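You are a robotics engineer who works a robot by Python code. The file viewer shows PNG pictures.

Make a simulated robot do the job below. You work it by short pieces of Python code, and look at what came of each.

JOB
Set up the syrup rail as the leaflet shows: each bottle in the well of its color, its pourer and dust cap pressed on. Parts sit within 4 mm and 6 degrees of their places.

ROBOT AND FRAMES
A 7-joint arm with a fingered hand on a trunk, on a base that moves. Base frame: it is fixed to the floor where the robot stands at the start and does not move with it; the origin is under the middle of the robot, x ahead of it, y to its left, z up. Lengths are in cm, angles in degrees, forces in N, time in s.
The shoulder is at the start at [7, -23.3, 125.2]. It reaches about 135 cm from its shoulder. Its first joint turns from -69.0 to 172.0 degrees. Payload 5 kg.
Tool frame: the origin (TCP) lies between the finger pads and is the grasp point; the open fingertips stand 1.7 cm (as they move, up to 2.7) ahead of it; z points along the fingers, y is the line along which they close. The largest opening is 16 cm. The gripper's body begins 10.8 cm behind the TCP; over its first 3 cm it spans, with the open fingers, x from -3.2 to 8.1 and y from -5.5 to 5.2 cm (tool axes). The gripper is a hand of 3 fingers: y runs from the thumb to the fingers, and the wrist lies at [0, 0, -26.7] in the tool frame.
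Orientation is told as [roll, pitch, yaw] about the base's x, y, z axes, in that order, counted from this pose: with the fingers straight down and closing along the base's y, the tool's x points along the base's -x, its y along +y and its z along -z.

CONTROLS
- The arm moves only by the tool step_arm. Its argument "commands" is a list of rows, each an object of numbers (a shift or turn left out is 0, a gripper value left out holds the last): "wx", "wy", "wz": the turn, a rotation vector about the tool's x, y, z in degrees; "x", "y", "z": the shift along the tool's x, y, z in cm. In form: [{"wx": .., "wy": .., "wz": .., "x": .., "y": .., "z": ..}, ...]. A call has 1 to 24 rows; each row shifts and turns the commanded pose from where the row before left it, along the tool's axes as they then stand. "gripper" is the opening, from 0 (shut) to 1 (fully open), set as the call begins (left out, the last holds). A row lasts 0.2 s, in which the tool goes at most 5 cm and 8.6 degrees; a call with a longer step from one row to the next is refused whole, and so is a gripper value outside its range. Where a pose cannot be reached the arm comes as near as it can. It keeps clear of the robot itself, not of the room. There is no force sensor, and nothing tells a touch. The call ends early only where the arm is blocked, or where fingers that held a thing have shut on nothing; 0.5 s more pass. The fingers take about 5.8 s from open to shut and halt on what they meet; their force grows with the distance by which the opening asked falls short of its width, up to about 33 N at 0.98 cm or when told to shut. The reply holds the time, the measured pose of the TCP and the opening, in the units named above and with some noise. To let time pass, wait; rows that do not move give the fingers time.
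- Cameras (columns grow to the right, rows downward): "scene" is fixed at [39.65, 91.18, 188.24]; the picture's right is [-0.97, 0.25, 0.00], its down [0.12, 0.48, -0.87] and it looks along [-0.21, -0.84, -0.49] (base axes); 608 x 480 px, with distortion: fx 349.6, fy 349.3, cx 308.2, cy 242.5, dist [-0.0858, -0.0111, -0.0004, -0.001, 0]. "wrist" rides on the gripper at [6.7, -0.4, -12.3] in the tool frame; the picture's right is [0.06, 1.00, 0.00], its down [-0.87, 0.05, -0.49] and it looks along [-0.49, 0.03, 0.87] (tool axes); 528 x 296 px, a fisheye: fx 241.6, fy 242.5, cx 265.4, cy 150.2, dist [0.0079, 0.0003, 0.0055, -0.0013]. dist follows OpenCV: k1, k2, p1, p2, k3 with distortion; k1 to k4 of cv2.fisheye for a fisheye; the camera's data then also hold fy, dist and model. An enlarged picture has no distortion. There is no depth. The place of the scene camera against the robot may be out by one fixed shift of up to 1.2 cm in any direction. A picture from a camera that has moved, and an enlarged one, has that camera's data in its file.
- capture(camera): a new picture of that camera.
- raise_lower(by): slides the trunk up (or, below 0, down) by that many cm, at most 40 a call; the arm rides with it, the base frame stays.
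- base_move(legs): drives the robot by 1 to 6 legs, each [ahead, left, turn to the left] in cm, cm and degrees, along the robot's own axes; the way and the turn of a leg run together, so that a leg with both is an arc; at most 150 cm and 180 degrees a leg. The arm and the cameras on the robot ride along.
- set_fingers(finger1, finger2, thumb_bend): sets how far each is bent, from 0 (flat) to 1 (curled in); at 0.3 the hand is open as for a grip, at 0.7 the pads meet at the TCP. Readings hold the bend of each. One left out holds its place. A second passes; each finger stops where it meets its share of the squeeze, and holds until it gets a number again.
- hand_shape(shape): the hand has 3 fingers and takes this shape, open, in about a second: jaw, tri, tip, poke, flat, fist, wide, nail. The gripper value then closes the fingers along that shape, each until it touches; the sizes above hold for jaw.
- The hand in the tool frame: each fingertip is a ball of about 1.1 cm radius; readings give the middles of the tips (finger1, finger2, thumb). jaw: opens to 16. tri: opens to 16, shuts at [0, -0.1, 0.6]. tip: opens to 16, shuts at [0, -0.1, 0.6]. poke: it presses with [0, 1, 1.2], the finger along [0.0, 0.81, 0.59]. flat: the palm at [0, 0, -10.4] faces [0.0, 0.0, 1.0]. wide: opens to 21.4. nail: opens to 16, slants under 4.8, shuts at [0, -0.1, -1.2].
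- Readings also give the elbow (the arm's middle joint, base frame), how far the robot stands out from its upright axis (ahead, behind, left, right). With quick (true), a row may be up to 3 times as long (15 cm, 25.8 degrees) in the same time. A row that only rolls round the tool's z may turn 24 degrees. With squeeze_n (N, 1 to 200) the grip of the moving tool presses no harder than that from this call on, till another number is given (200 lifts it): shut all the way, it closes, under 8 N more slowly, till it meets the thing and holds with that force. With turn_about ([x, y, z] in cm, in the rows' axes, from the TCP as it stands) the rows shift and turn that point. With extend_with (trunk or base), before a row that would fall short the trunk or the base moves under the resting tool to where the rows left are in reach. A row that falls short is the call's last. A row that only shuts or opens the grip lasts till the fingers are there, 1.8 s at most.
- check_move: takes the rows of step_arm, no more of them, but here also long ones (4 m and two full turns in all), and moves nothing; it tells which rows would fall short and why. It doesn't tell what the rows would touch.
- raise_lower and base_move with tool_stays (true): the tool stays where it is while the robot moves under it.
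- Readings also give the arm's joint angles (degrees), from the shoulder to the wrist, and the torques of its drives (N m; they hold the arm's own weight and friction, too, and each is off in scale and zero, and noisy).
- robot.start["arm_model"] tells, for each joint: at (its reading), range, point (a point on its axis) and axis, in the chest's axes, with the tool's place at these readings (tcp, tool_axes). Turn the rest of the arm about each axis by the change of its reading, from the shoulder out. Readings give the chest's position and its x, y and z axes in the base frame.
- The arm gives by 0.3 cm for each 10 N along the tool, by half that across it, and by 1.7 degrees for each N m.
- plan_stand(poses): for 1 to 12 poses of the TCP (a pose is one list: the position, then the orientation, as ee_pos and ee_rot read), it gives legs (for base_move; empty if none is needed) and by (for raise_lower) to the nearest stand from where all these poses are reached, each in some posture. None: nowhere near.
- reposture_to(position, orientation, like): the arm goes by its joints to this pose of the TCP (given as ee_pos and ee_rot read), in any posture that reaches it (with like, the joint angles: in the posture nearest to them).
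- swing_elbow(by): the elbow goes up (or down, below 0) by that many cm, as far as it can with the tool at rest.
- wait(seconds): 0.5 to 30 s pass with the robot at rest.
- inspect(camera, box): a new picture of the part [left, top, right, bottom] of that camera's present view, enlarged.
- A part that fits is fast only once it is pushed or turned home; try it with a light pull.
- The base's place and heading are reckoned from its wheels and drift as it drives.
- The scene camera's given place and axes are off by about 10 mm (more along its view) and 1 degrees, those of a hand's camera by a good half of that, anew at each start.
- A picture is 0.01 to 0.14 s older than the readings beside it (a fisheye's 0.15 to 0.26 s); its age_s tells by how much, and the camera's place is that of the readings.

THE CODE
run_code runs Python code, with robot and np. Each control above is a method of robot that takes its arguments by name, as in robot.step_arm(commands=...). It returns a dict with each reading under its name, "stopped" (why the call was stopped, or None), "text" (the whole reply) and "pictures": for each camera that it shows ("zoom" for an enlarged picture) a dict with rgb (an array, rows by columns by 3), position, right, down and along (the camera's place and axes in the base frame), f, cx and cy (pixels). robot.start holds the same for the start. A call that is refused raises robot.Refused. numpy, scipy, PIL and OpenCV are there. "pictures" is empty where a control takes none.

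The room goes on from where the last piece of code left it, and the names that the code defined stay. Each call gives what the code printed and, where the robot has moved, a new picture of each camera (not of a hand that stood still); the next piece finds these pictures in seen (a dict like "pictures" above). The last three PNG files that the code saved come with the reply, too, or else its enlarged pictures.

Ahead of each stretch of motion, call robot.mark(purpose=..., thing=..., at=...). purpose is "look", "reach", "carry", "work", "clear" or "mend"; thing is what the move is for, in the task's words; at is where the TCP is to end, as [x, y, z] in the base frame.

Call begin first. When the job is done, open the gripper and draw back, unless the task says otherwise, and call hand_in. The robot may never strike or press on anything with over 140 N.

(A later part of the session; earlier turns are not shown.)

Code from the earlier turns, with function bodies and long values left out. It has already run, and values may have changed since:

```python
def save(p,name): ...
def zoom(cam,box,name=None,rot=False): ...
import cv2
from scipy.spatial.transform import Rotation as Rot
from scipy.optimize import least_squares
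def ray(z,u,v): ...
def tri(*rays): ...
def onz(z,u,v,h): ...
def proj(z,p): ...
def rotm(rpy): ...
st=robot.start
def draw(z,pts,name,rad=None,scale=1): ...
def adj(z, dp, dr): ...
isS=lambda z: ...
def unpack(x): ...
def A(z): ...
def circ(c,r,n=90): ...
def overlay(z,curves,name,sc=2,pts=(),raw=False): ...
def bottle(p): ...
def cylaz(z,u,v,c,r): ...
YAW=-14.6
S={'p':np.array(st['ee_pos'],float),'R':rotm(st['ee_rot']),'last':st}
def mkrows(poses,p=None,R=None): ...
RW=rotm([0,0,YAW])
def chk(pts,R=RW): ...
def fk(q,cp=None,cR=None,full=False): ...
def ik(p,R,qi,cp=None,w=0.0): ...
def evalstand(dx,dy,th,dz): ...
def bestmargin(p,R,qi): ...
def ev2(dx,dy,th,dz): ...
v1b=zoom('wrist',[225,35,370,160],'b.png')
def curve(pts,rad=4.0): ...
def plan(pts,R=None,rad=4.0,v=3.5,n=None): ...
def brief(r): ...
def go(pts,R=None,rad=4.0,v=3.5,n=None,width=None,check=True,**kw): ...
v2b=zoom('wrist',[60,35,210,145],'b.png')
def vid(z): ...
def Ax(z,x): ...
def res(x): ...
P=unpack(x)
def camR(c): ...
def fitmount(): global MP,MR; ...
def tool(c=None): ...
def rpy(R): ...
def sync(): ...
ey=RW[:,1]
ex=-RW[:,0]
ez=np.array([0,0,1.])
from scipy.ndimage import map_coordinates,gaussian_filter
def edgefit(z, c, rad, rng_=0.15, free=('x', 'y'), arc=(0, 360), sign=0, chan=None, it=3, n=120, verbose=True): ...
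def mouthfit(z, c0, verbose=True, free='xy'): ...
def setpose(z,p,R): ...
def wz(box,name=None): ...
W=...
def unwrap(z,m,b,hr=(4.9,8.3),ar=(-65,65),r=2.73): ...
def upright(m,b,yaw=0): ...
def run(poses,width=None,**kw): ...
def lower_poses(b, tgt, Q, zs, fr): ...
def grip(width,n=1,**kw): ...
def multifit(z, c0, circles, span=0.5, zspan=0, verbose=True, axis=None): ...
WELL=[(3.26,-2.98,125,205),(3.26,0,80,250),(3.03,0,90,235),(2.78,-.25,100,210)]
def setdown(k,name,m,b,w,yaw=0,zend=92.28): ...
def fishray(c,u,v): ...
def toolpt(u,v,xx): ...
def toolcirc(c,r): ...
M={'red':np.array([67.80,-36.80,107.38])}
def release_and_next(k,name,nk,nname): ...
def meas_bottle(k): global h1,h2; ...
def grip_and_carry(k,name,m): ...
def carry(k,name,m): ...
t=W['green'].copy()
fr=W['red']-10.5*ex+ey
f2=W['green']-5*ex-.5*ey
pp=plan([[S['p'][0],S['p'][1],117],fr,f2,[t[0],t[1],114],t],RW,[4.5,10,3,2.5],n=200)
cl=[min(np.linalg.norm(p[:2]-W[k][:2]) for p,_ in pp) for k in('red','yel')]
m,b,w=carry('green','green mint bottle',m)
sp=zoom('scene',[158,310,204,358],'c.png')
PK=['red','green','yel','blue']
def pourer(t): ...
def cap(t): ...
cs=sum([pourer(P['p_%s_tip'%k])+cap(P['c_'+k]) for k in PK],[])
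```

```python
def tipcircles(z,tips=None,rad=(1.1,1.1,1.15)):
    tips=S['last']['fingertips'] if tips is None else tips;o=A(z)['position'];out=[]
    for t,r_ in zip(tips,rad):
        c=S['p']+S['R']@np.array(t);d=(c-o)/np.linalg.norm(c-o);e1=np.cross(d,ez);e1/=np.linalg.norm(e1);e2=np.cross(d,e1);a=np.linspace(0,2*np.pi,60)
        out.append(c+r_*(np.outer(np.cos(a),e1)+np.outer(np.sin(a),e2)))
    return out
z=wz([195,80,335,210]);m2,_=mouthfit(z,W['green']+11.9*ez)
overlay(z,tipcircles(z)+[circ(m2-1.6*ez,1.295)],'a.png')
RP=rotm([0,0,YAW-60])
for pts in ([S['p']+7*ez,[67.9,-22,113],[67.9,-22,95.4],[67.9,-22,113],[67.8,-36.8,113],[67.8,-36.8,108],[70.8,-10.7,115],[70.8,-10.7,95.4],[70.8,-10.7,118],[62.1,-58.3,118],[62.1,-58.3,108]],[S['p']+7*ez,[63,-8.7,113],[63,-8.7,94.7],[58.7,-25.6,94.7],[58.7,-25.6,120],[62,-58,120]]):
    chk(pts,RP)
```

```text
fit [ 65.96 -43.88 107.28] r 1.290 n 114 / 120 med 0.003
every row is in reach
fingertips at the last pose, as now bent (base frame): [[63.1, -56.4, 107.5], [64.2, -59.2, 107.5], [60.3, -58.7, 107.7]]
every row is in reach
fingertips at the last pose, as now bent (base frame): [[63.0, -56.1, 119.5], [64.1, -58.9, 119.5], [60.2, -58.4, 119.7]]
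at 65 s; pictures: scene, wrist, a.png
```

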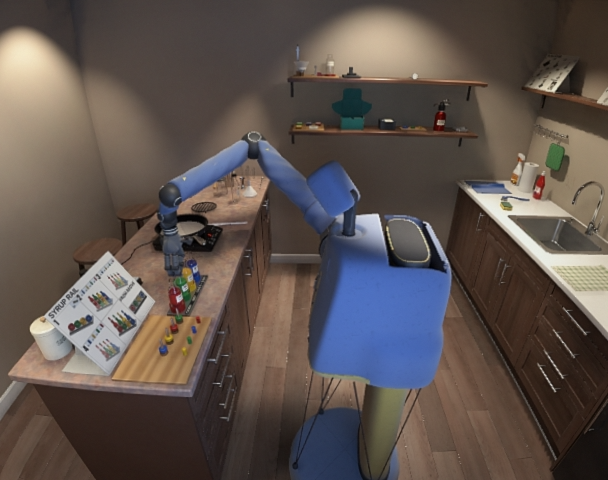

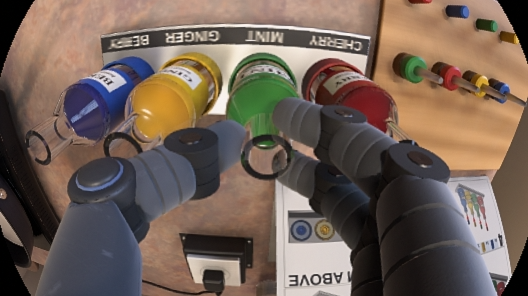

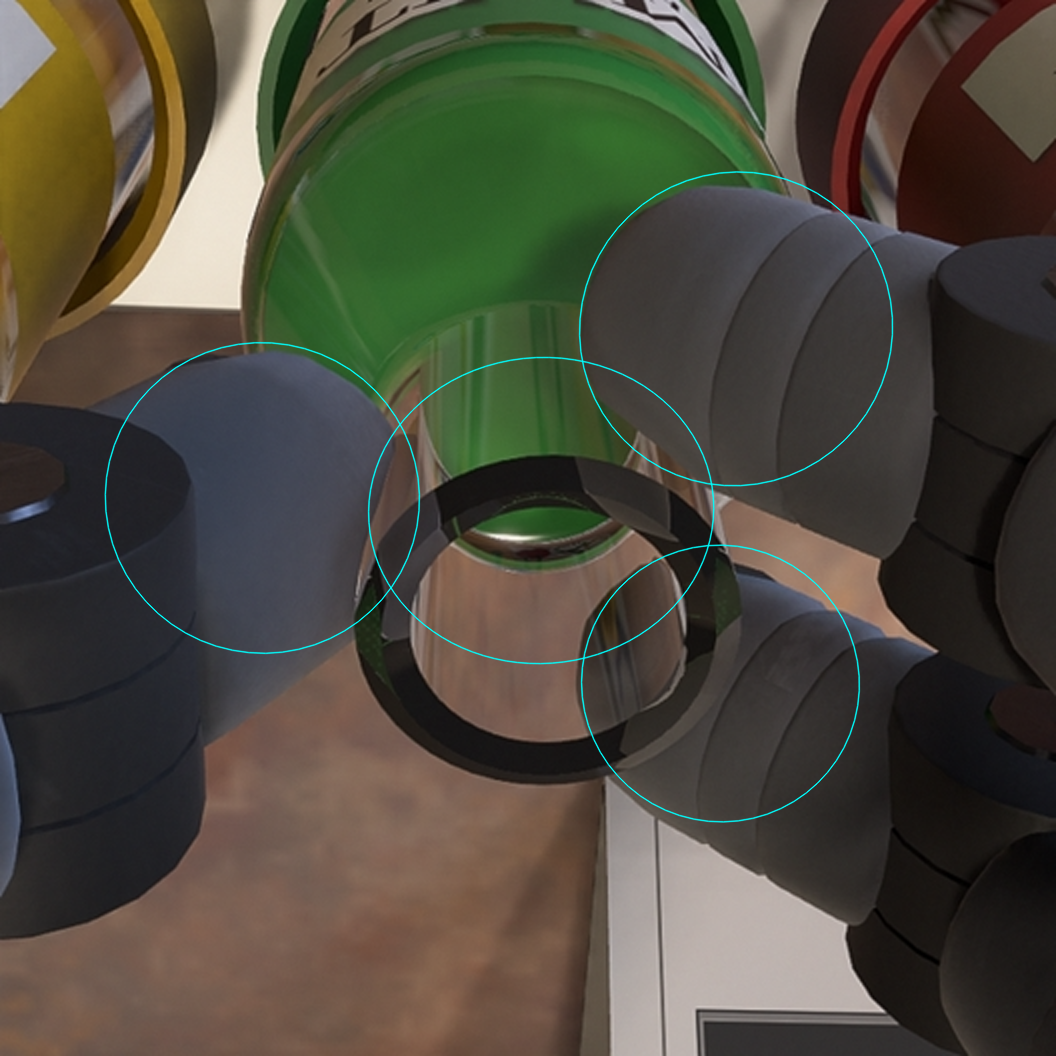

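```python
robot.mark(purpose='clear',thing='green mint bottle',at=S['p'].tolist())
grip(3.7)
k1=wz([215,105,315,205]);m2,_=mouthfit(k1,W['green']+12*ez,free='xyr');M['green'],_=edgefit(k1,m2,1.295,rng_=.1,free='xyz',sign=1)
tx,ty=RP[:,0],RP[:,1]
g=P['p_blue_tip']+[0,-.08,0]-.3*ty;g[2]=95.4
robot.mark(purpose='reach',thing='blue pourer',at=g.tolist())
def plan2(pts,R,rad,v=3.6,n=None,f0=0.12,f1=.7):
    # as plan, but the turn runs between the fractions f0 and f1 of the way
    ps=[p for p,_ in plan(pts,R,rad,v,n)];s=np.cumsum(np.linalg.norm(np.diff([S['p']]+ps,axis=0),axis=1));u=np.clip((s/s[-1]-f0)/(f1-f0),0,1);u=u*u*(3-2*u)*.4+.6*u
    w=Rot.from_matrix(S['R'].T@R).as_rotvec();return [(p,S['R']@Rot.from_rotvec(w*k).as_matrix()) for p,k in zip(ps,u)]
poses=plan2([S['p']+7.5*ez,[69,-24,113],[g[0],g[1],106],g],RP,[4,8,4],n=23)
for p,Q in poses: print(p,rpy(Q)[2].round(1))
print(robot.check_move(commands=mkrows(poses))['text'])
run(poses,width=4.6)
q1=wz([195,80,335,220],'c.png');qs=zoom('scene',[140,328,186,366])
overlay(q1,pourer(P['p_blue_tip']),'a.png');overlay(qs,pourer(P['p_blue_tip'])+tipcircles(qs),'b.png')
```

```text
t 65.8 stop None pos [65.79, -44.24, 106.33] cmd [ 65.79 -44.24 106.18] rot [1.6, 0.2, -15.6] w 3.88 
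  tips [[1.48, 2.91, 0.63], [-1.48, 2.98, 0.66], [-0.05, -3.11, 0.43]] bend [0.61, 0.61, 0.6] 
  q [128.7, 33.7, -127.0, 104.6, -67.7, 27.6, 63.6] tq [48.85, -7.61, 14.67, -6.11, 0.53, 0.21, 0.07] chest 125.06
   joints allow a turn about the tool's z of [110.0, -240.0]
fit [ 65.79 -43.99 107.38] r 1.299 n 120 / 120 med 0.000
fit [ 65.77 -43.98 107.41] r 1.295 n 120 / 120 med 0.000
[ 65.79 -44.24 106.46] -15.8
[ 65.79 -44.24 107.3 ] -15.8
[ 65.79 -44.24 108.67] -15.8
[ 65.8  -44.19 110.52] -15.8
[ 65.94 -43.33 112.56] -16.4
[ 66.3  -41.02 113.53] -20.1
[ 66.74 -38.23 113.48] -25.2
[ 67.21 -35.3  113.38] -31.3
[ 67.68 -32.34 113.28] -38.2
[ 68.14 -29.39 113.09] -45.3
[ 68.57 -26.45 112.67] -52.4
[ 68.98 -23.57 111.98] -59.3
[ 69.35 -20.75 111.02] -65.5
[ 69.68 -18.03 109.8 ] -70.8
[ 69.99 -15.4  108.41] -74.6
[ 70.27 -12.91 106.84] -74.6
[ 70.46 -11.32 104.54] -74.6
[ 70.51 -10.88 102.  ] -74.6
[ 70.51 -10.88  99.74] -74.6
[ 70.51 -10.88  97.89] -74.6
[ 70.51 -10.88  96.53] -74.6
[ 70.51 -10.88  95.68] -74.6
[ 70.51 -10.88  95.4 ] -74.6
every row is in reach
fingertips at the last pose, as now bent (base frame): [[72.8, -8.7, 94.8], [73.6, -11.6, 94.8], [67.4, -11.8, 95.0]]
t 71.2 stop None pos [70.25, -10.91, 95.55] cmd [ 70.51 -10.88  95.4 ] rot [0.1, -0.1, -74.3] w 4.64 
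  tips [[1.53, 3.29, 0.62], [-1.54, 3.44, 0.58], [0.01, -3.44, 0.37]] bend [0.59, 0.59, 0.58] 
  q [113.8, 7.7, -113.2, 101.2, -66.2, 18.8, 148.7] tq [53.26, 4.85, 15.88, -4.85, 0.3, 0.01, 0.11] chest 125.1
   joints allow a turn about the tool's z of [20.0, -340.0]
at 71 s; pictures: scene, wrist, c.png, a.png, b.png
```

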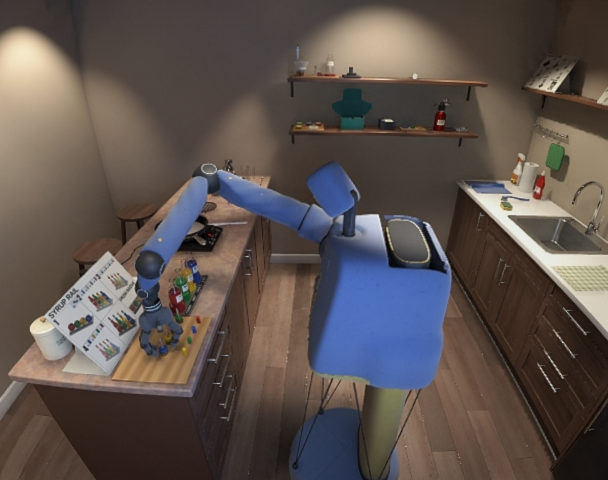

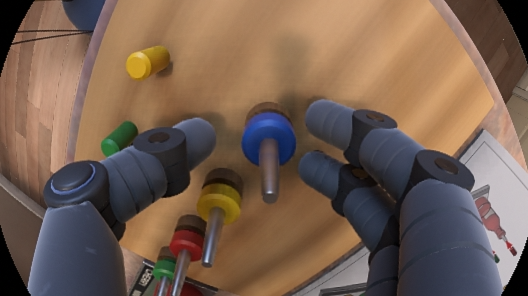

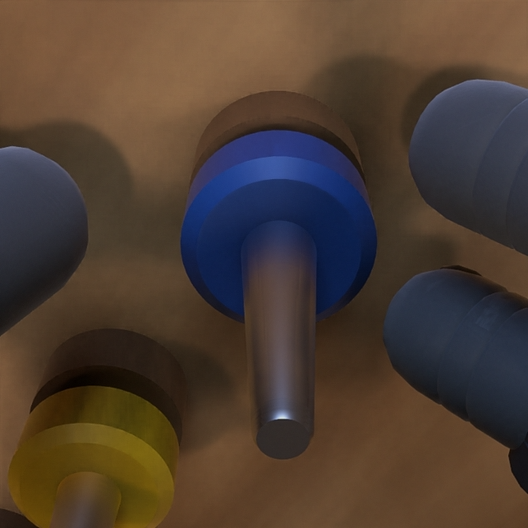

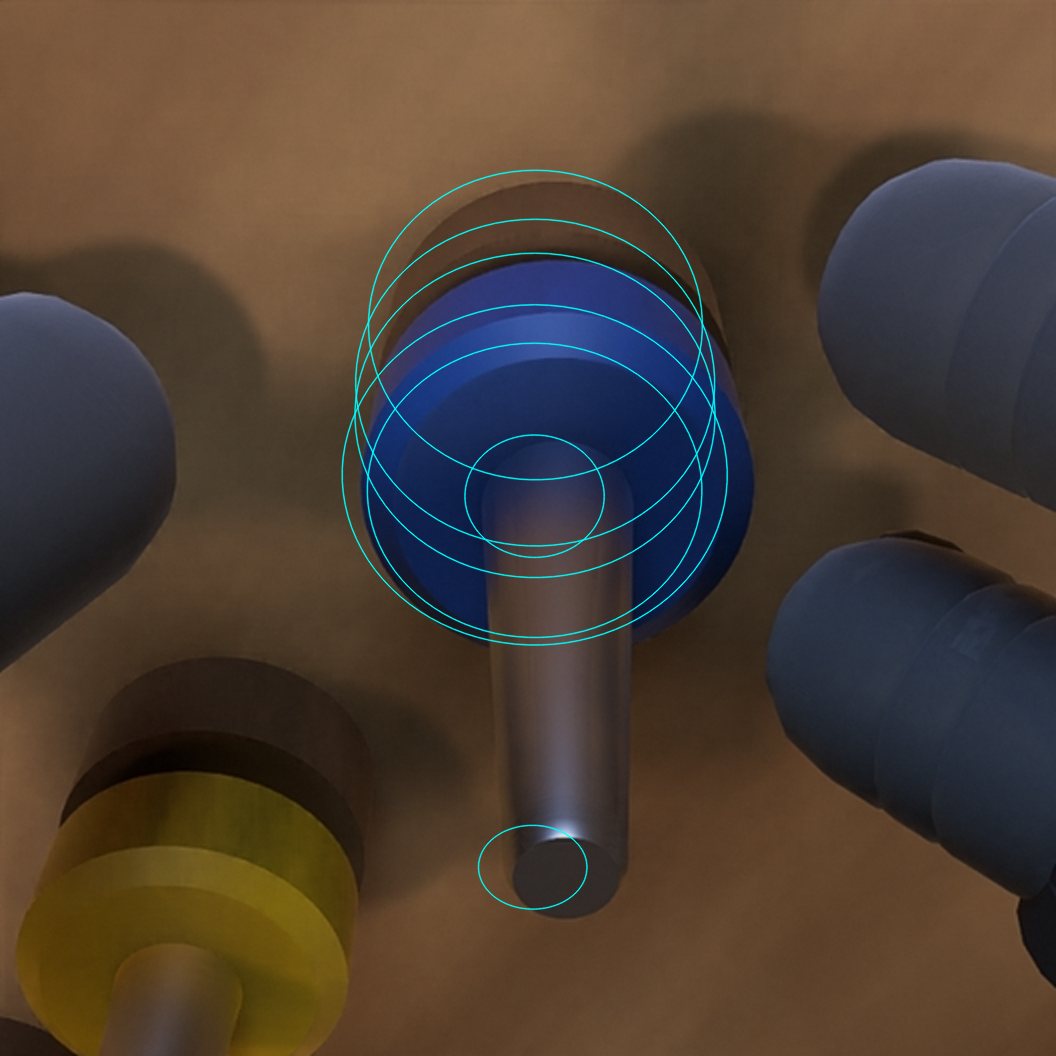

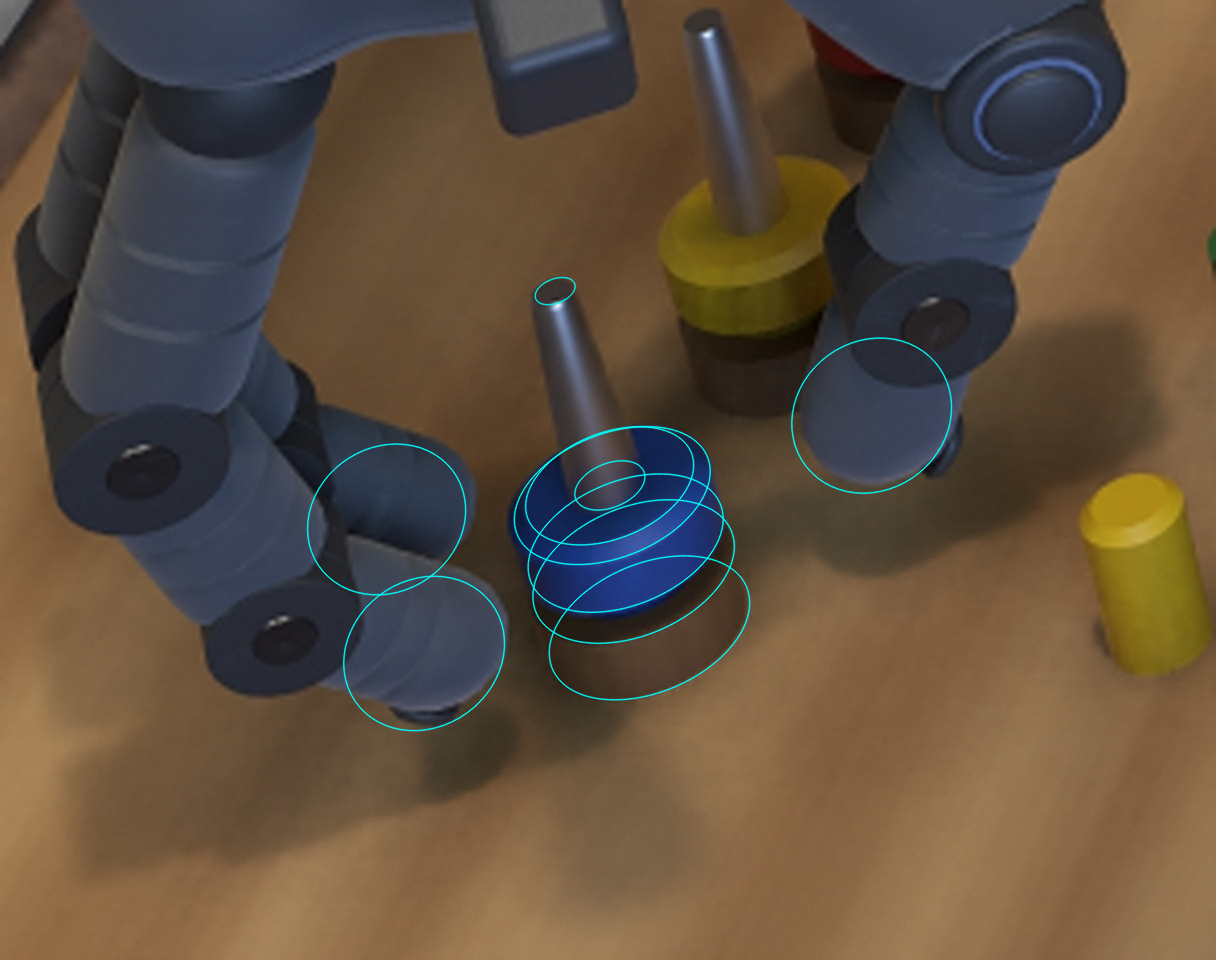

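```python
AZ=105.4
c,r1=edgefit(q1,[70.98,-10.75,95.2],1.43,rng_=.12,free='xyr',arc=[(AZ-150,AZ+150)])
c2,r2=edgefit(q1,c+.22*ez,1.15,rng_=.1,free='zr',arc=[(AZ-120,AZ+120)])
c3,r3=edgefit(q1,c-1.*ez,r1,rng_=.1,free='z',arc=[(AZ-70,AZ+70)])
c4,r4=edgefit(q1,c+4.25*ez,.28,rng_=.07,free='zr')
c4,r4=edgefit(q1,c4,r4,rng_=.07,free='xyr')
c5,r5=edgefit(q1,c2,.55,rng_=.07,free='r',arc=[(AZ-90,AZ+90)])
c6,r6=edgefit(q1,c-2.8*ez,1.45,rng_=.1,free='zr',arc=[(AZ-70,AZ+70)])
print(S['R'].T@(c-S['p']))
cs=[circ(*a) for a in((c,r1),(c2,r2),(c3,r3),(c4,r4),(c5,r5),(c6,r6))]
overlay(q1,cs,'a.png')
```

```text
fit [ 70.99 -10.78  95.2 ] r 1.440 n 100 / 100 med 0.000
fit [ 70.99 -10.78  95.41] r 1.191 n 80 / 80 med 0.003
fit [ 70.99 -10.78  94.19] r 1.440 n 47 / 47 med 0.000
fit [ 70.99 -10.78  99.4 ] r 0.278 n 115 / 120 med 0.004
fit [ 71.   -10.78  99.4 ] r 0.278 n 113 / 120 med 0.002
fit [ 70.99 -10.78  95.41] r 0.549 n 60 / 60 med 0.002
fit [ 70.99 -10.78  92.39] r 1.455 n 47 / 47 med 0.003
[-0.03  0.5   0.2 ]
at 71 s; pictures: a.png
```

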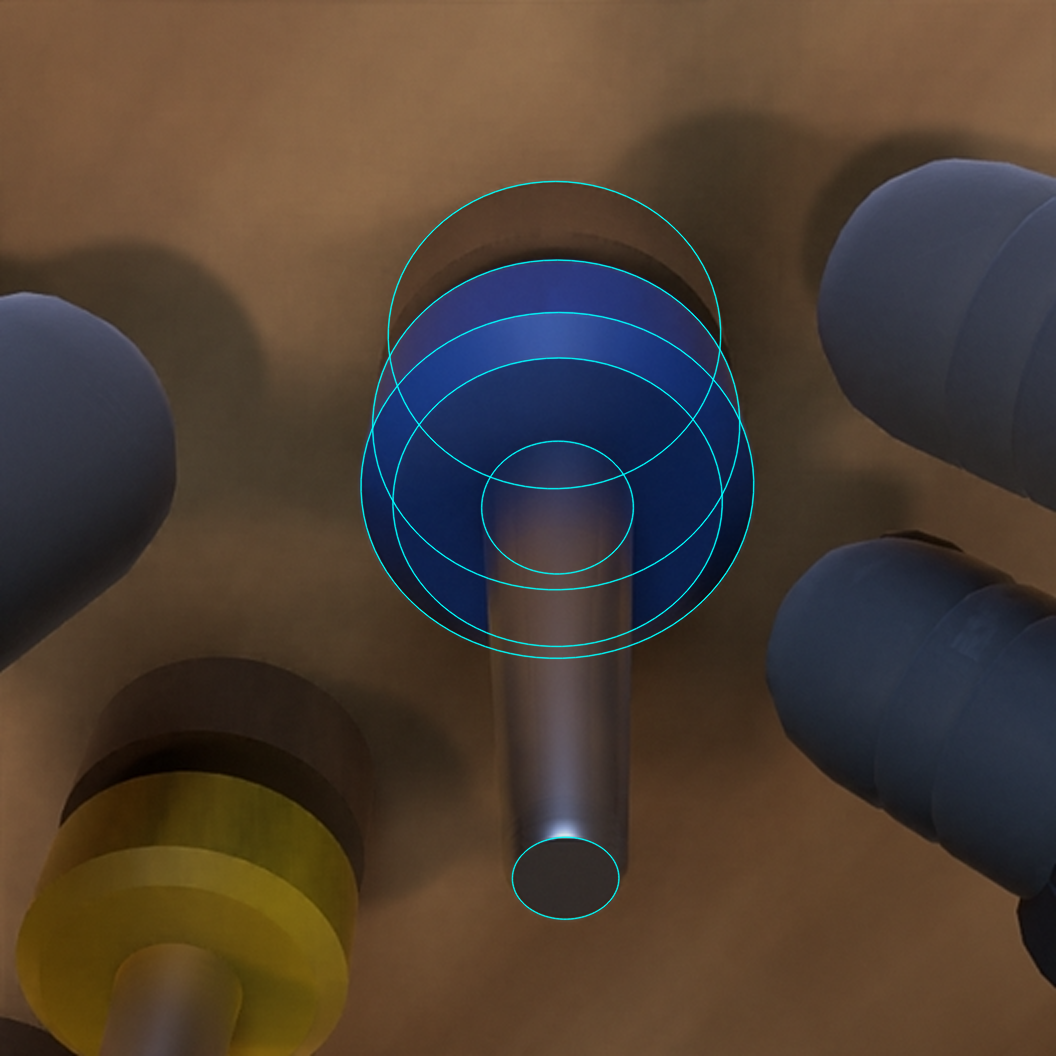

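```python
def bodyfit(z,c,axis,circles,free_tilt=True,rng_=.12,it=4,verbose=True):
    # fits a body of revolution (circles: r, h along axis, a0, a1) to the edges in a picture
    za=A(z);im=gaussian_filter(np.sqrt(z['rgb'].astype(float)+4),(0.8,0.8,0));y=np.r_[c,axis[0],axis[1]]
    Rr=[];H=[];An=[]
    for r_,h,a0,a1 in circles:
        a=np.radians(np.arange(a0,a1,4.));Rr+=[r_]*len(a);H+=[h]*len(a);An+=list(a)
    Rr,H,An=map(np.array,(Rr,H,An));O=np.stack([Rr*np.cos(An),Rr*np.sin(An),H],1);T=np.stack([-np.sin(An),np.cos(An),0*An],1)
    def pr(y,O): return proj(za,y[:3]+O@Rot.from_rotvec([-y[4],y[3],0]).as_matrix().T)
    ppc=za['f']/((y[:3]-za['position'])@za['along'])
    for k in range(it):
        uv=pr(y,O);t=pr(y,O+.01*T)-uv;t/=np.linalg.norm(t,axis=1)[:,None];n=np.stack([t[:,1],-t[:,0]],1)
        d=np.linspace(-1,1,41)*ppc*max(rng_*.6**k,.04);q=uv[:,None]+n[:,None]*d[None,:,None]
        p_=np.stack([map_coordinates(im[...,j],[q[...,1],q[...,0]],order=1,mode='nearest') for j in range(3)],-1)
        g=gaussian_filter(np.linalg.norm(np.gradient(p_,axis=1),axis=2),(0,1.5));j=g.argmax(1);ok=(j>0)&(j<40);e=q[np.arange(len(j)),j]
        nf=5 if free_tilt else 3
        s=least_squares(lambda v:(((pr(np.r_[v,y[nf:]],O)-e)*n).sum(1))[ok],y[:nf],loss='cauchy',f_scale=.5,x_scale=[1,1,1,.2,.2][:nf]);y[:nf]=s.x
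    ax=Rot.from_rotvec([-y[4],y[3],0]).as_matrix()[:,2]
    if verbose:print('body',y[:3],'tilt',np.degrees(ax[:2]),'n',ok.sum(),'/',len(ok),'med px %.2f'%np.median(abs(s.fun)))
    return y[:3].copy(),ax
def bodycurves(c,ax,circles):
    Q=Rot.from_rotvec(np.cross(ez,ax)).as_matrix();return [c+circ([0,0,h],r_)@Q.T for r_,h,*_ in circles]
# pourer origin: underside of the collar
POUR=[(1.445,1.01,AZ-150,AZ+150),(1.195,1.22,AZ-130,AZ+130),(1.445,0,AZ-70,AZ+70),(.279,5.22,0,360),(.55,1.22,AZ-90,AZ+90)]
def fitpourer(c0,name='a.png',span=.4,free_tilt=True):
    z=wz([205,85,330,220])
    c=multifit(z,c0,POUR[:3],span=span,verbose=False)
    c,_=bodyfit(z,c,ez,POUR[:3]+POUR[4:],free_tilt=False,verbose=False)
    t=multifit(z,c+5.22*ez,[(.279,0,0,360)],span=.6,verbose=False);ax=(t-c)/np.linalg.norm(t-c)
    c,ax=bodyfit(z,c,ax if free_tilt else ez,POUR,free_tilt=free_tilt)
    print('   in tool',S['R'].T@(c-S['p']),np.degrees(S['R'].T@ax)[:2])
    overlay(z,bodycurves(c,ax,POUR),name,sc=1)
    return c,ax,z
r=go([S['p']+.18*ty-.2*ez],n=5,width=0.6)
c,ax,z=fitpourer(c3,span=.5)
qs=zoom('scene',[140,328,186,366],'b.png')
```

```text
t 73.2 stop None pos [70.49, -10.8, 95.3] cmd [ 70.68 -10.84  95.2 ] rot [0.1, -0.1, -74.3] w 2.22 
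  tips [[1.55, 1.74, 0.45], [-1.52, 2.15, 0.65], [0.02, -1.99, 0.29]] bend [0.67, 0.65, 0.65] 
  q [113.6, 7.5, -113.2, 100.9, -66.2, 18.7, 148.6] tq [53.85, 4.53, 15.7, -4.85, 0.36, -0.05, 0.11] chest 125.1
   joints allow a turn about the tool's z of [20.0, -330.0]
body [ 70.99 -10.84  94.24] tilt [-1.04 -0.17] n 294 / 310 med px 0.14
   in tool [-0.08  0.3   0.96] [ 0.11 -1.05]
at 73 s; pictures: scene, wrist, a.png, b.png
```

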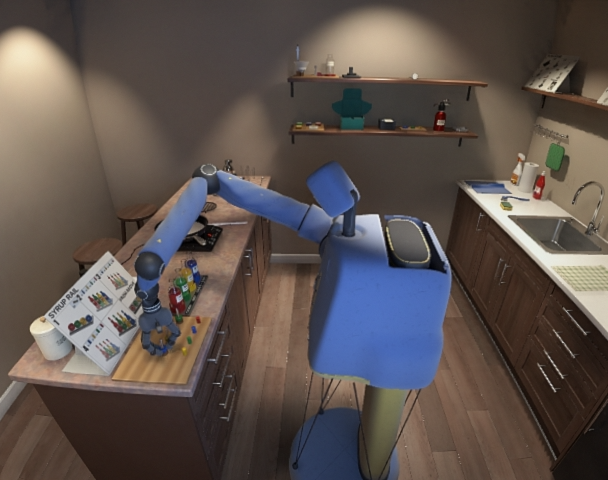

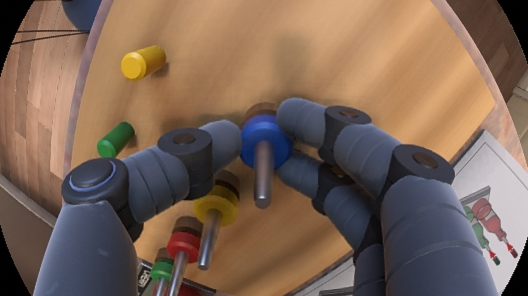

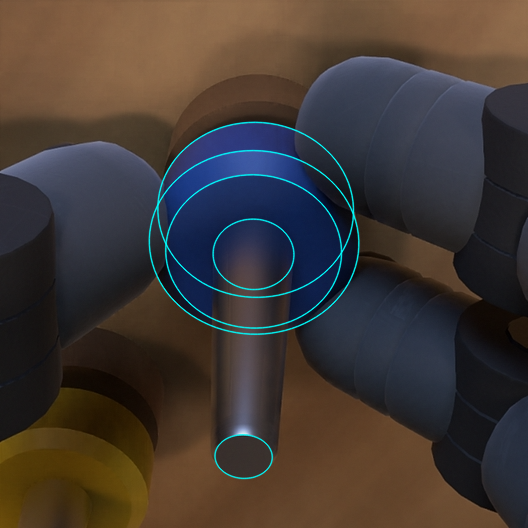

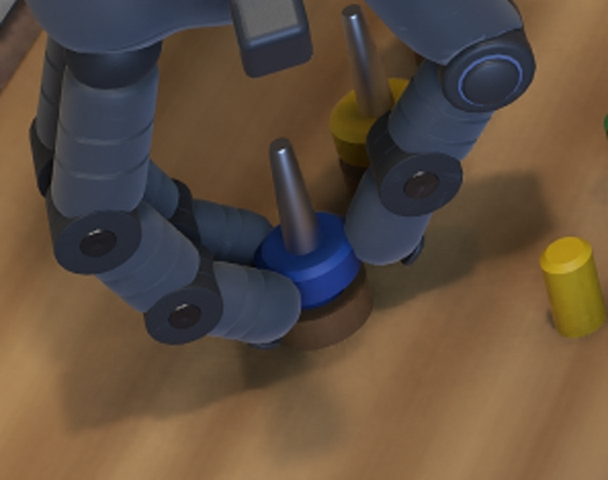

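```python
print(M)
def carry_pourer(k,name,c):
    t=M[k]-(c-S['p']);t[2]=112.8
    robot.mark(purpose='carry',thing=name,at=[t[0],t[1],108.3])
    p=S['p'];hi=114.5
    poses=plan([[p[0],p[1],hi],[t[0],t[1],hi+.5],t],RP,rad=[9,2.2],v=3.6)
    c_=robot.check_move(commands=mkrows(poses));assert 'every row' in c_['text'],c_['text']
    run(poses)
def meas_pourer(k,ct):
    c,ax,z=fitpourer(S['p']+S['R']@ct)
    z=wz([225,85,305,165])
    m=multifit(z,M[k],[(1.295,0,AZ-75,AZ+75),(.93,-.2,AZ-60,AZ+60)],span=.5,verbose=False)
    m1,_=edgefit(z,m,1.295,rng_=.08,free='xy',sign=1,arc=(AZ-70,AZ+80))
    m2,_=edgefit(z,m,1.295,rng_=.08,free='xyz',sign=1,arc=(AZ-70,AZ+80))
    b=c-1.8*ax
    cs=bodycurves(c,ax,[(1.445,0),(.9,-1.8),(.279,5.22)])+[circ(m1,1.295)]
    overlay(z,cs,'a.png')
    u,v=scene_uv(M[k]+3*ez);zs=zoom('scene',[u-16,v-13,u+16,v+13]);overlay(zs,cs,'b.png')
    ms,_=mouthfit(zs,M[k],verbose=False);ms,_=edgefit(zs,ms,1.295,rng_=.1,free='xy',sign=1)
    cs_=multifit(zs,c+ms-m1,[(1.445,0,AZ-50,AZ+80),(1.445,1.01,AZ-50,AZ+80),(.279,5.22,0,360)],span=.3)
    print('plug-mouth wrist',b-m1,'scene',cs_-1.8*ax-ms)
    return c,ax,m1
def scene_uv(p):
    c=st['pictures']['scene'];a=A(c);q=np.array(p)-a['position'];q=np.array([q@a['right'],q@a['down'],q@a['along']])
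    K=np.array([[c['f'],0,c['cx']],[0,c['fy'],c['cy']],[0,0,1]]);uv=cv2.projectPoints(q[None],np.zeros(3),np.zeros(3),K,np.array(c['dist'],float))[0].ravel();return int(round(uv[0])),int(round(uv[1]))
ct=S['R'].T@(c-S['p'])
carry_pourer('blue','blue pourer',c)
c,ax,m=meas_pourer('blue',ct)
```

```text
{'red': array([ 67.8 , -36.8 , 107.38]), 'blue': array([ 62.1 , -58.29, 107.41]), 'yel': array([ 64.12, -51.34, 107.25]), 'green': array([ 65.77, -43.98, 107.41])}
t 78.4 stop None pos [61.69, -58.32, 112.88] cmd [ 61.78 -58.29 112.8 ] rot [0.0, 0.1, -74.6] w 2.13 
  tips [[1.55, 1.74, 0.45], [-1.5, 2.03, 0.62], [0.02, -1.99, 0.29]] bend [0.67, 0.65, 0.65] 
  q [136.0, 41.2, -132.3, 99.8, -76.1, 30.6, 106.1] tq [45.89, -15.39, 14.83, -7.33, 0.43, 0.03, 0.18] chest 125.18
   joints allow a turn about the tool's z of [60.0, -280.0]
body [ 62.07 -58.3  111.82] tilt [-1.2  -0.07] n 291 / 310 med px 0.15
   in tool [-0.08  0.28  0.98] [ 0.25 -1.18]
fit [ 62.21 -58.24 107.41] r 1.295 n 48 / 50 med 0.002
fit [ 62.22 -58.26 107.34] r 1.295 n 48 / 50 med 0.002
fit [ 62.01 -58.85 107.41] r 1.295 n 78 / 120 med 0.029
multifit [ 62.01 -58.6  111.82] score 0.995
plug-mouth wrist [-0.11 -0.05  2.61] scene [0.04 0.26 2.61]
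at 78 s; pictures: scene, wrist, a.png, b.png
```

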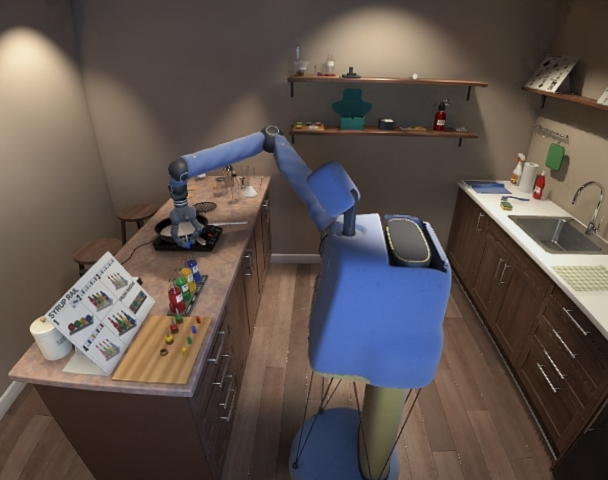

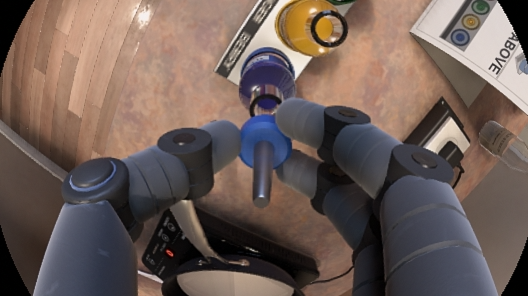

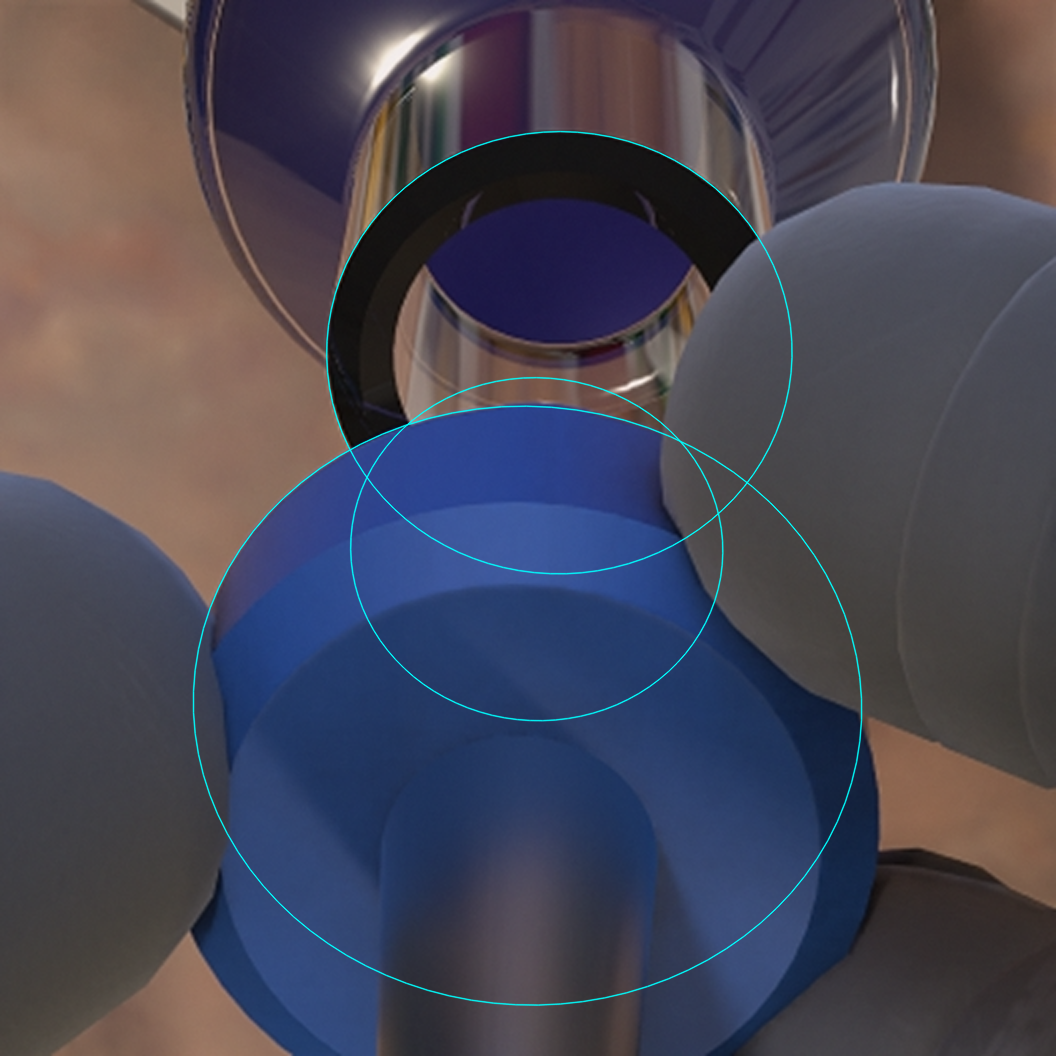

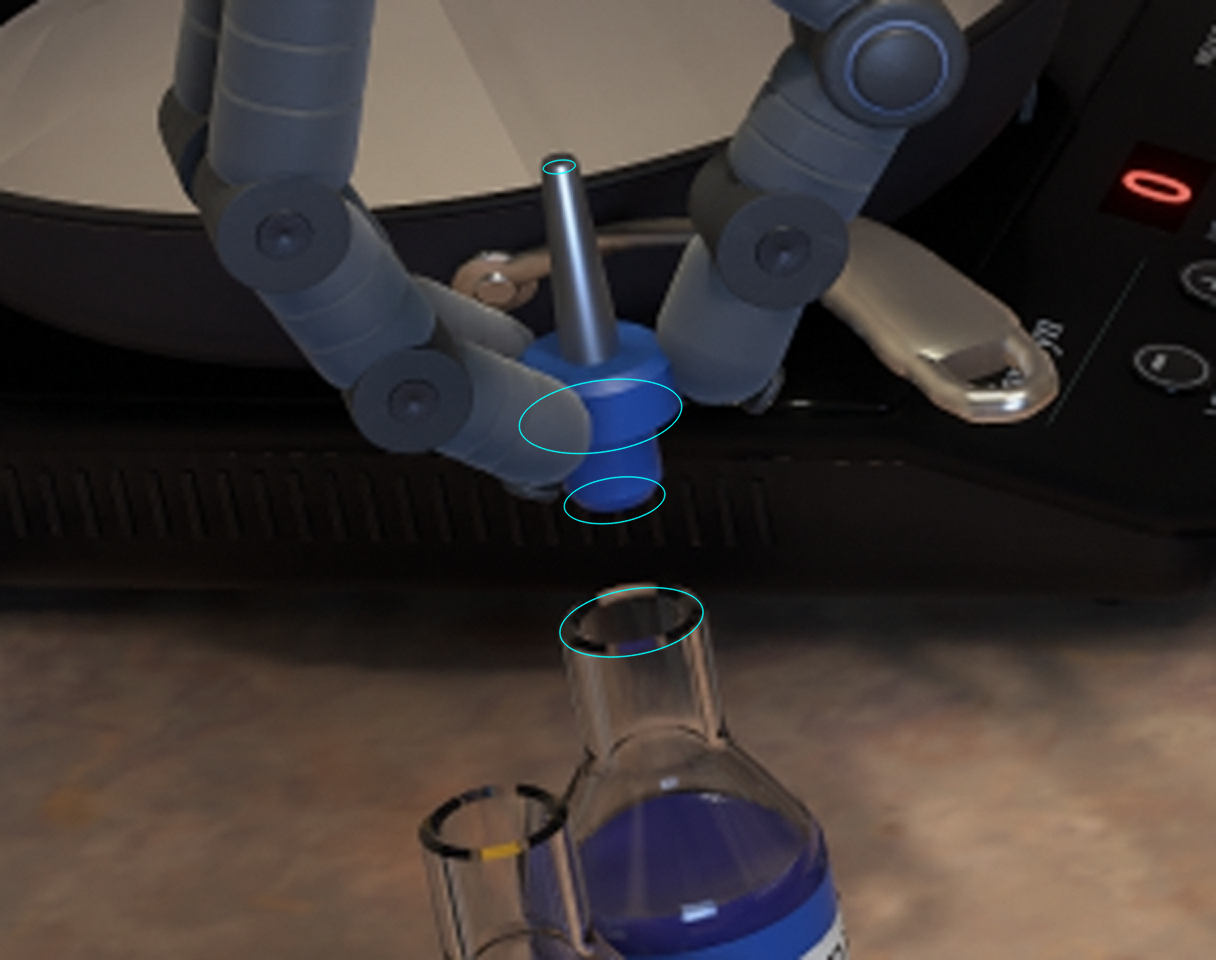

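```python
def press_pourer(k,name,c,ax,m,over=.55):
    z0=m[2]
    poses=lower_poses(c,m,upright(c+ax,c),[c[2]-.3,c[2]-.9,z0+2.7,z0+2.1,z0+1.7,z0+1.3,z0+.9,z0+.5,z0+.15,z0-.15,z0-over*.7,z0-over],[.35,.75,1])
    robot.mark(purpose='work',thing=name,at=poses[-1][0].tolist())
    run(poses)
def look_seat(k,ct,m):
    c,ax,z=fitpourer(S['p']+S['R']@ct)
    u,v=scene_uv(M[k]-2.5*ez);zs=zoom('scene',[u-22,v-18,u+22,v+18],'b.png')
    zb=wz([215,40,315,140],'c.png');w2=multifit(zb,W[k],[(r_,dz,a0-60,a1-60) for r_,dz,a0,a1 in WELL[:3]],span=.4,zspan=.8)
    return c,ax,zs,zb
m=np.array([62.22,-58.25,107.36])
u,v=scene_uv(M['blue']-2.5*ez);zs0=zoom('scene',[u-22,v-18,u+22,v+18])
press_pourer('blue','blue pourer',c,ax,m)
c,ax,zs1,zb1=look_seat('blue',ct,m)
```

```text
t 81.2 stop None pos [61.96, -58.3, 108.36] cmd [ 61.95 -58.24 107.8 ] rot [-1.2, 0.2, -74.7] w 2.17 
  tips [[1.51, 1.71, 0.55], [-1.5, 2.03, 0.62], [0.02, -1.99, 0.29]] bend [0.67, 0.66, 0.65] 
  q [132.5, 41.1, -132.7, 100.1, -74.1, 28.4, 107.3] tq [39.8, -13.47, 12.09, -5.15, 1.02, -0.08, 0.1] chest 125.12
   joints allow a turn about the tool's z of [60.0, -280.0]
body [ 62.21 -58.25 106.89] tilt [0.1  0.09] n 281 / 310 med px 0.15
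   in tool [-0.08  0.27  0.9 ] [ 0.32 -1.06]
multifit [ 62.23 -58.27  94.8 ] score 1.211
at 81 s; pictures: scene, wrist, a.png, b.png, c.png
```

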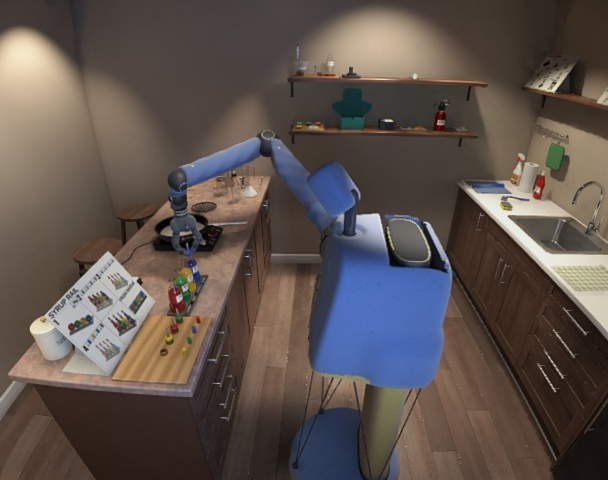

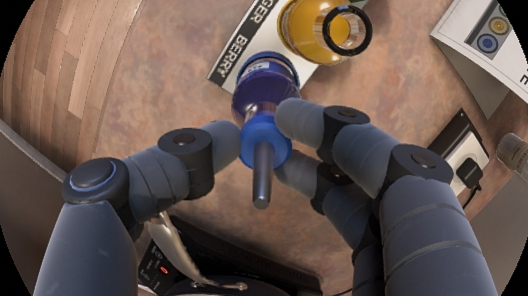

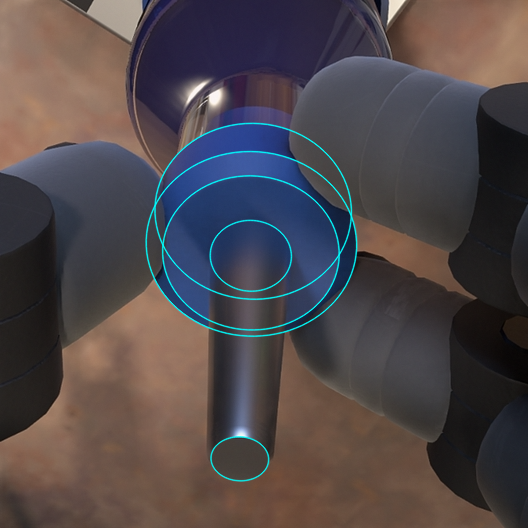

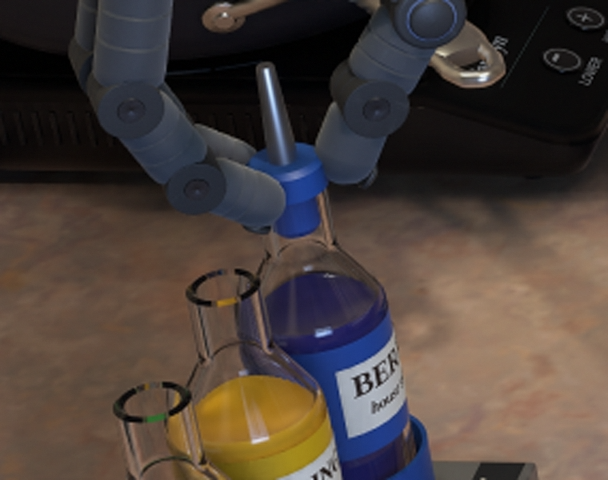

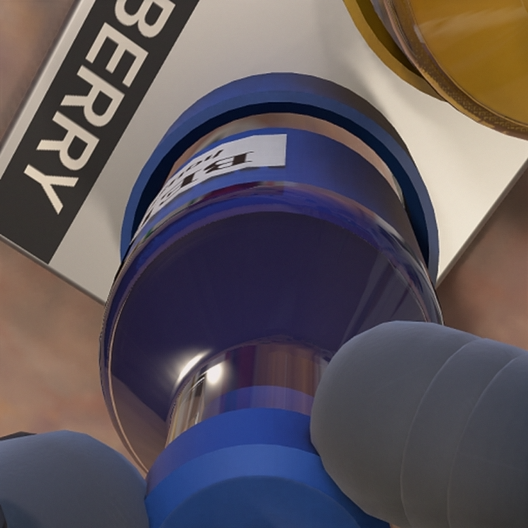

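```python
def shift(z0,z1,p,half=22):
    # vertical shift (cm) of the picture patch around the point p between two scene enlargements of the same box
    u,v=np.round(proj(A(z0),p)).astype(int);g=lambda z:cv2.GaussianBlur(z['rgb'].astype(np.float32),(0,0),1)
    T=g(z0)[v-half:v+half,u-half:u+half];m_=28;I=g(z1)[v-half-m_:v+half+8,u-half-8:u+half+8]
    r=cv2.matchTemplate(cv2.resize(I,None,fx=4,fy=4),cv2.resize(T,None,fx=4,fy=4),cv2.TM_CCOEFF_NORMED);_,mx,_,loc=cv2.minMaxLoc(r)
    per=(proj(A(z0),p+ez)-proj(A(z0),p))[1];return round((loc[1]/4-m_)/per,2),round(mx,2)
robot.mark(purpose='work',thing='blue pourer (light pull)',at=(S['p']+1.15*ez).tolist())
go([S['p']+1.15*ez],n=4,check=False)
c,ax,zs2,zb2=look_seat('blue',ct,m)
print('label rise',shift(zs0,zs2,M['blue']-8.5*ez+2.7*np.array([-.6,.8,0])),'tip rise',shift(zs1,zs2,M['blue']+5.2*ez,12))
```

```text
t 82.3 stop None pos [62.03, -58.24, 108.91] cmd [ 61.95 -58.24 108.95] rot [-1.2, 0.3, -74.7] w 2.17 
  tips [[1.4, 1.76, 0.52], [-1.5, 2.03, 0.62], [0.02, -1.99, 0.29]] bend [0.67, 0.65, 0.65] 
  q [133.3, 40.8, -133.3, 100.1, -73.9, 29.0, 107.3] tq [48.93, -15.28, 16.85, -7.59, 0.25, 0.08, 0.11] chest 125.18
   joints allow a turn about the tool's z of [60.0, -280.0]
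body [ 62.23 -58.25 107.97] tilt [0.63 0.37] n 272 / 310 med px 0.14
   in tool [-0.08  0.28  0.97] [ 0.44 -0.48]
multifit [ 62.19 -58.3   95.45] score 1.209
label rise (np.float64(0.51), 0.98) tip rise (np.float64(0.44), 1.0)
at 82 s; pictures: scene, wrist, a.png, b.png, c.png
```

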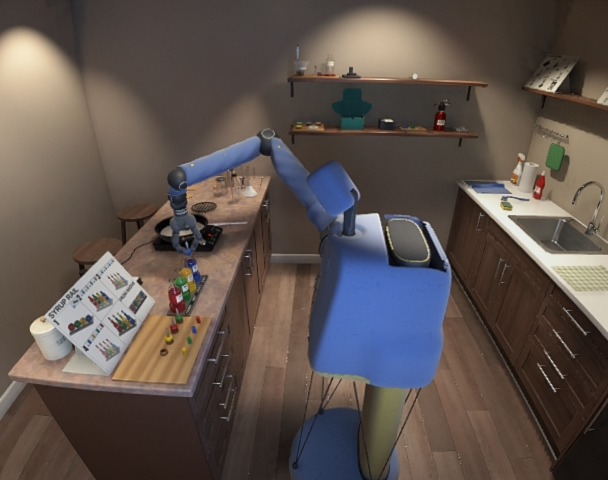

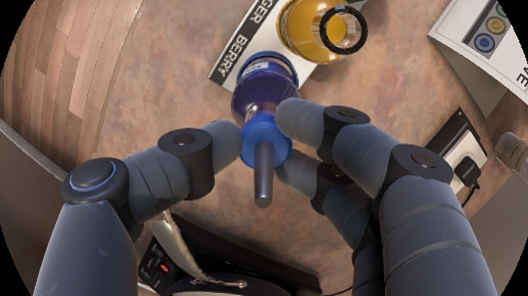

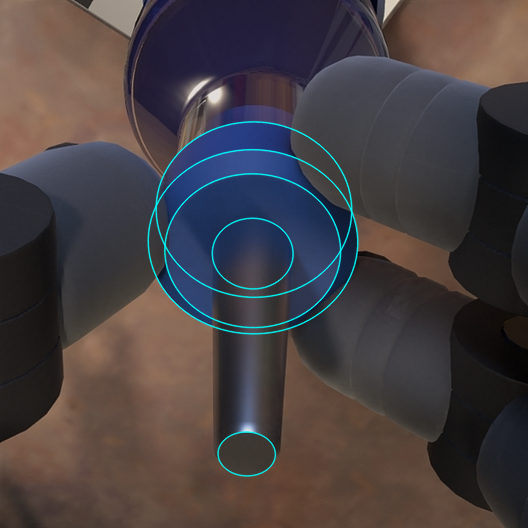

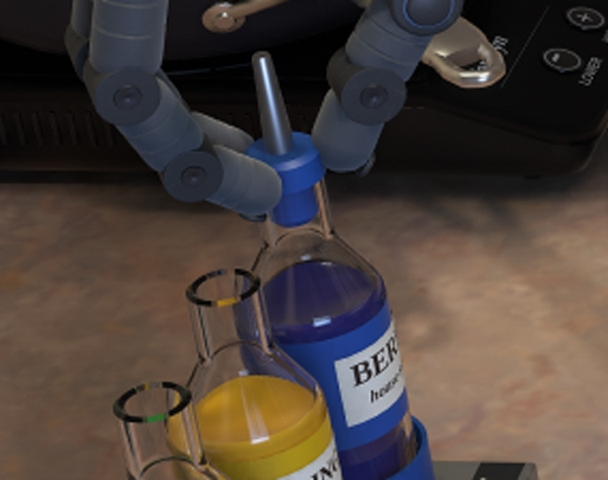

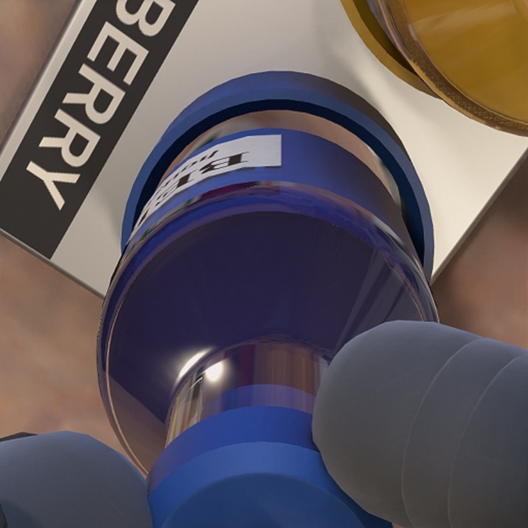

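```python
TIP={}
def finish_pourer(k,name,ct):
    robot.mark(purpose='work',thing=name,at=(S['p']-.68*ez).tolist())
    go([S['p']-.68*ez],n=3,check=False)
    robot.mark(purpose='clear',thing=name,at=S['p'].tolist())
    grip(4.4)
    c,ax,z=fitpourer(S['p']+S['R']@ct,name='c.png');TIP[k]=c+5.22*ax
def reach_pourer(k,name,off):
    g=P['p_%s_tip'%k]+off-.32*ty+.06*tx;g[2]=95.22
    robot.mark(purpose='reach',thing=name,at=g.tolist())
    p=S['p'];over=W['red']+3*ey;over[2]=117
    pts=[[p[0],p[1],117.3],[g[0],g[1],117.3],g];rad=[2.5,min(9,abs(g[1]+33))]
    poses=plan(pts,RP,rad,v=3.7)
    c_=robot.check_move(commands=mkrows(poses));assert 'every row' in c_['text'],c_['text']
    run(poses)
    c,ax,z=fitpourer(np.r_[(g+.32*ty)[:2],94.2],span=.5,free_tilt=False);return c
finish_pourer('blue','blue pourer',ct)
c=reach_pourer('yel','yellow pourer',np.array([.17,-.06,0]))
```

```text
t 83.3 stop None pos [61.9, -58.3, 108.49] cmd [ 61.95 -58.24 108.27] rot [-1.2, 0.3, -74.7] w 2.17 
  tips [[1.4, 1.76, 0.52], [-1.5, 2.03, 0.62], [0.02, -1.99, 0.29]] bend [0.67, 0.65, 0.65] 
  q [132.9, 41.0, -133.2, 100.3, -73.7, 28.6, 107.4] tq [45.96, -14.84, 15.2, -7.22, 0.42, 0.12, 0.14] chest 125.2
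   joints allow a turn about the tool's z of [60.0, -280.0]
t 84.7 stop None pos [61.86, -58.31, 108.45] cmd [ 61.95 -58.24 108.27] rot [-1.2, 0.3, -74.7] w 4.4 
  tips [[1.52, 3.33, 0.74], [-1.54, 3.2, 0.63], [0.02, -3.39, 0.5]] bend [0.59, 0.59, 0.59] 
  q [132.8, 41.0, -133.2, 100.3, -73.7, 28.6, 107.5] tq [46.23, -13.89, 14.77, -6.82, 0.31, 0.16, 0.1] chest 125.19
   joints allow a turn about the tool's z of [60.0, -280.0]
body [ 62.04 -58.35 107.36] tilt [-0.18  0.07] n 299 / 310 med px 0.14
   in tool [-0.13  0.08  0.91] [ 0.37 -1.33]
t 89.8 stop None pos [69.05, -16.43, 95.31] cmd [ 69.2  -16.42  95.22] rot [-0.1, 0.0, -74.3] w 4.37 
  tips [[1.52, 3.33, 0.74], [-1.54, 3.2, 0.63], [0.02, -3.39, 0.5]] bend [0.59, 0.59, 0.59] 
  q [116.5, 11.8, -117.9, 104.7, -62.5, 19.5, 147.3] tq [54.38, 3.92, 15.87, -4.6, 0.41, 0.01, 0.16] chest 125.15
   joints allow a turn about the tool's z of [30.0, -330.0]
body [ 69.52 -16.45  93.94] tilt [0. 0.] n 304 / 310 med px 0.26
   in tool [-0.12  0.3   1.28] [-0.  0.]
at 90 s; pictures: scene, wrist, c.png, a.png
```

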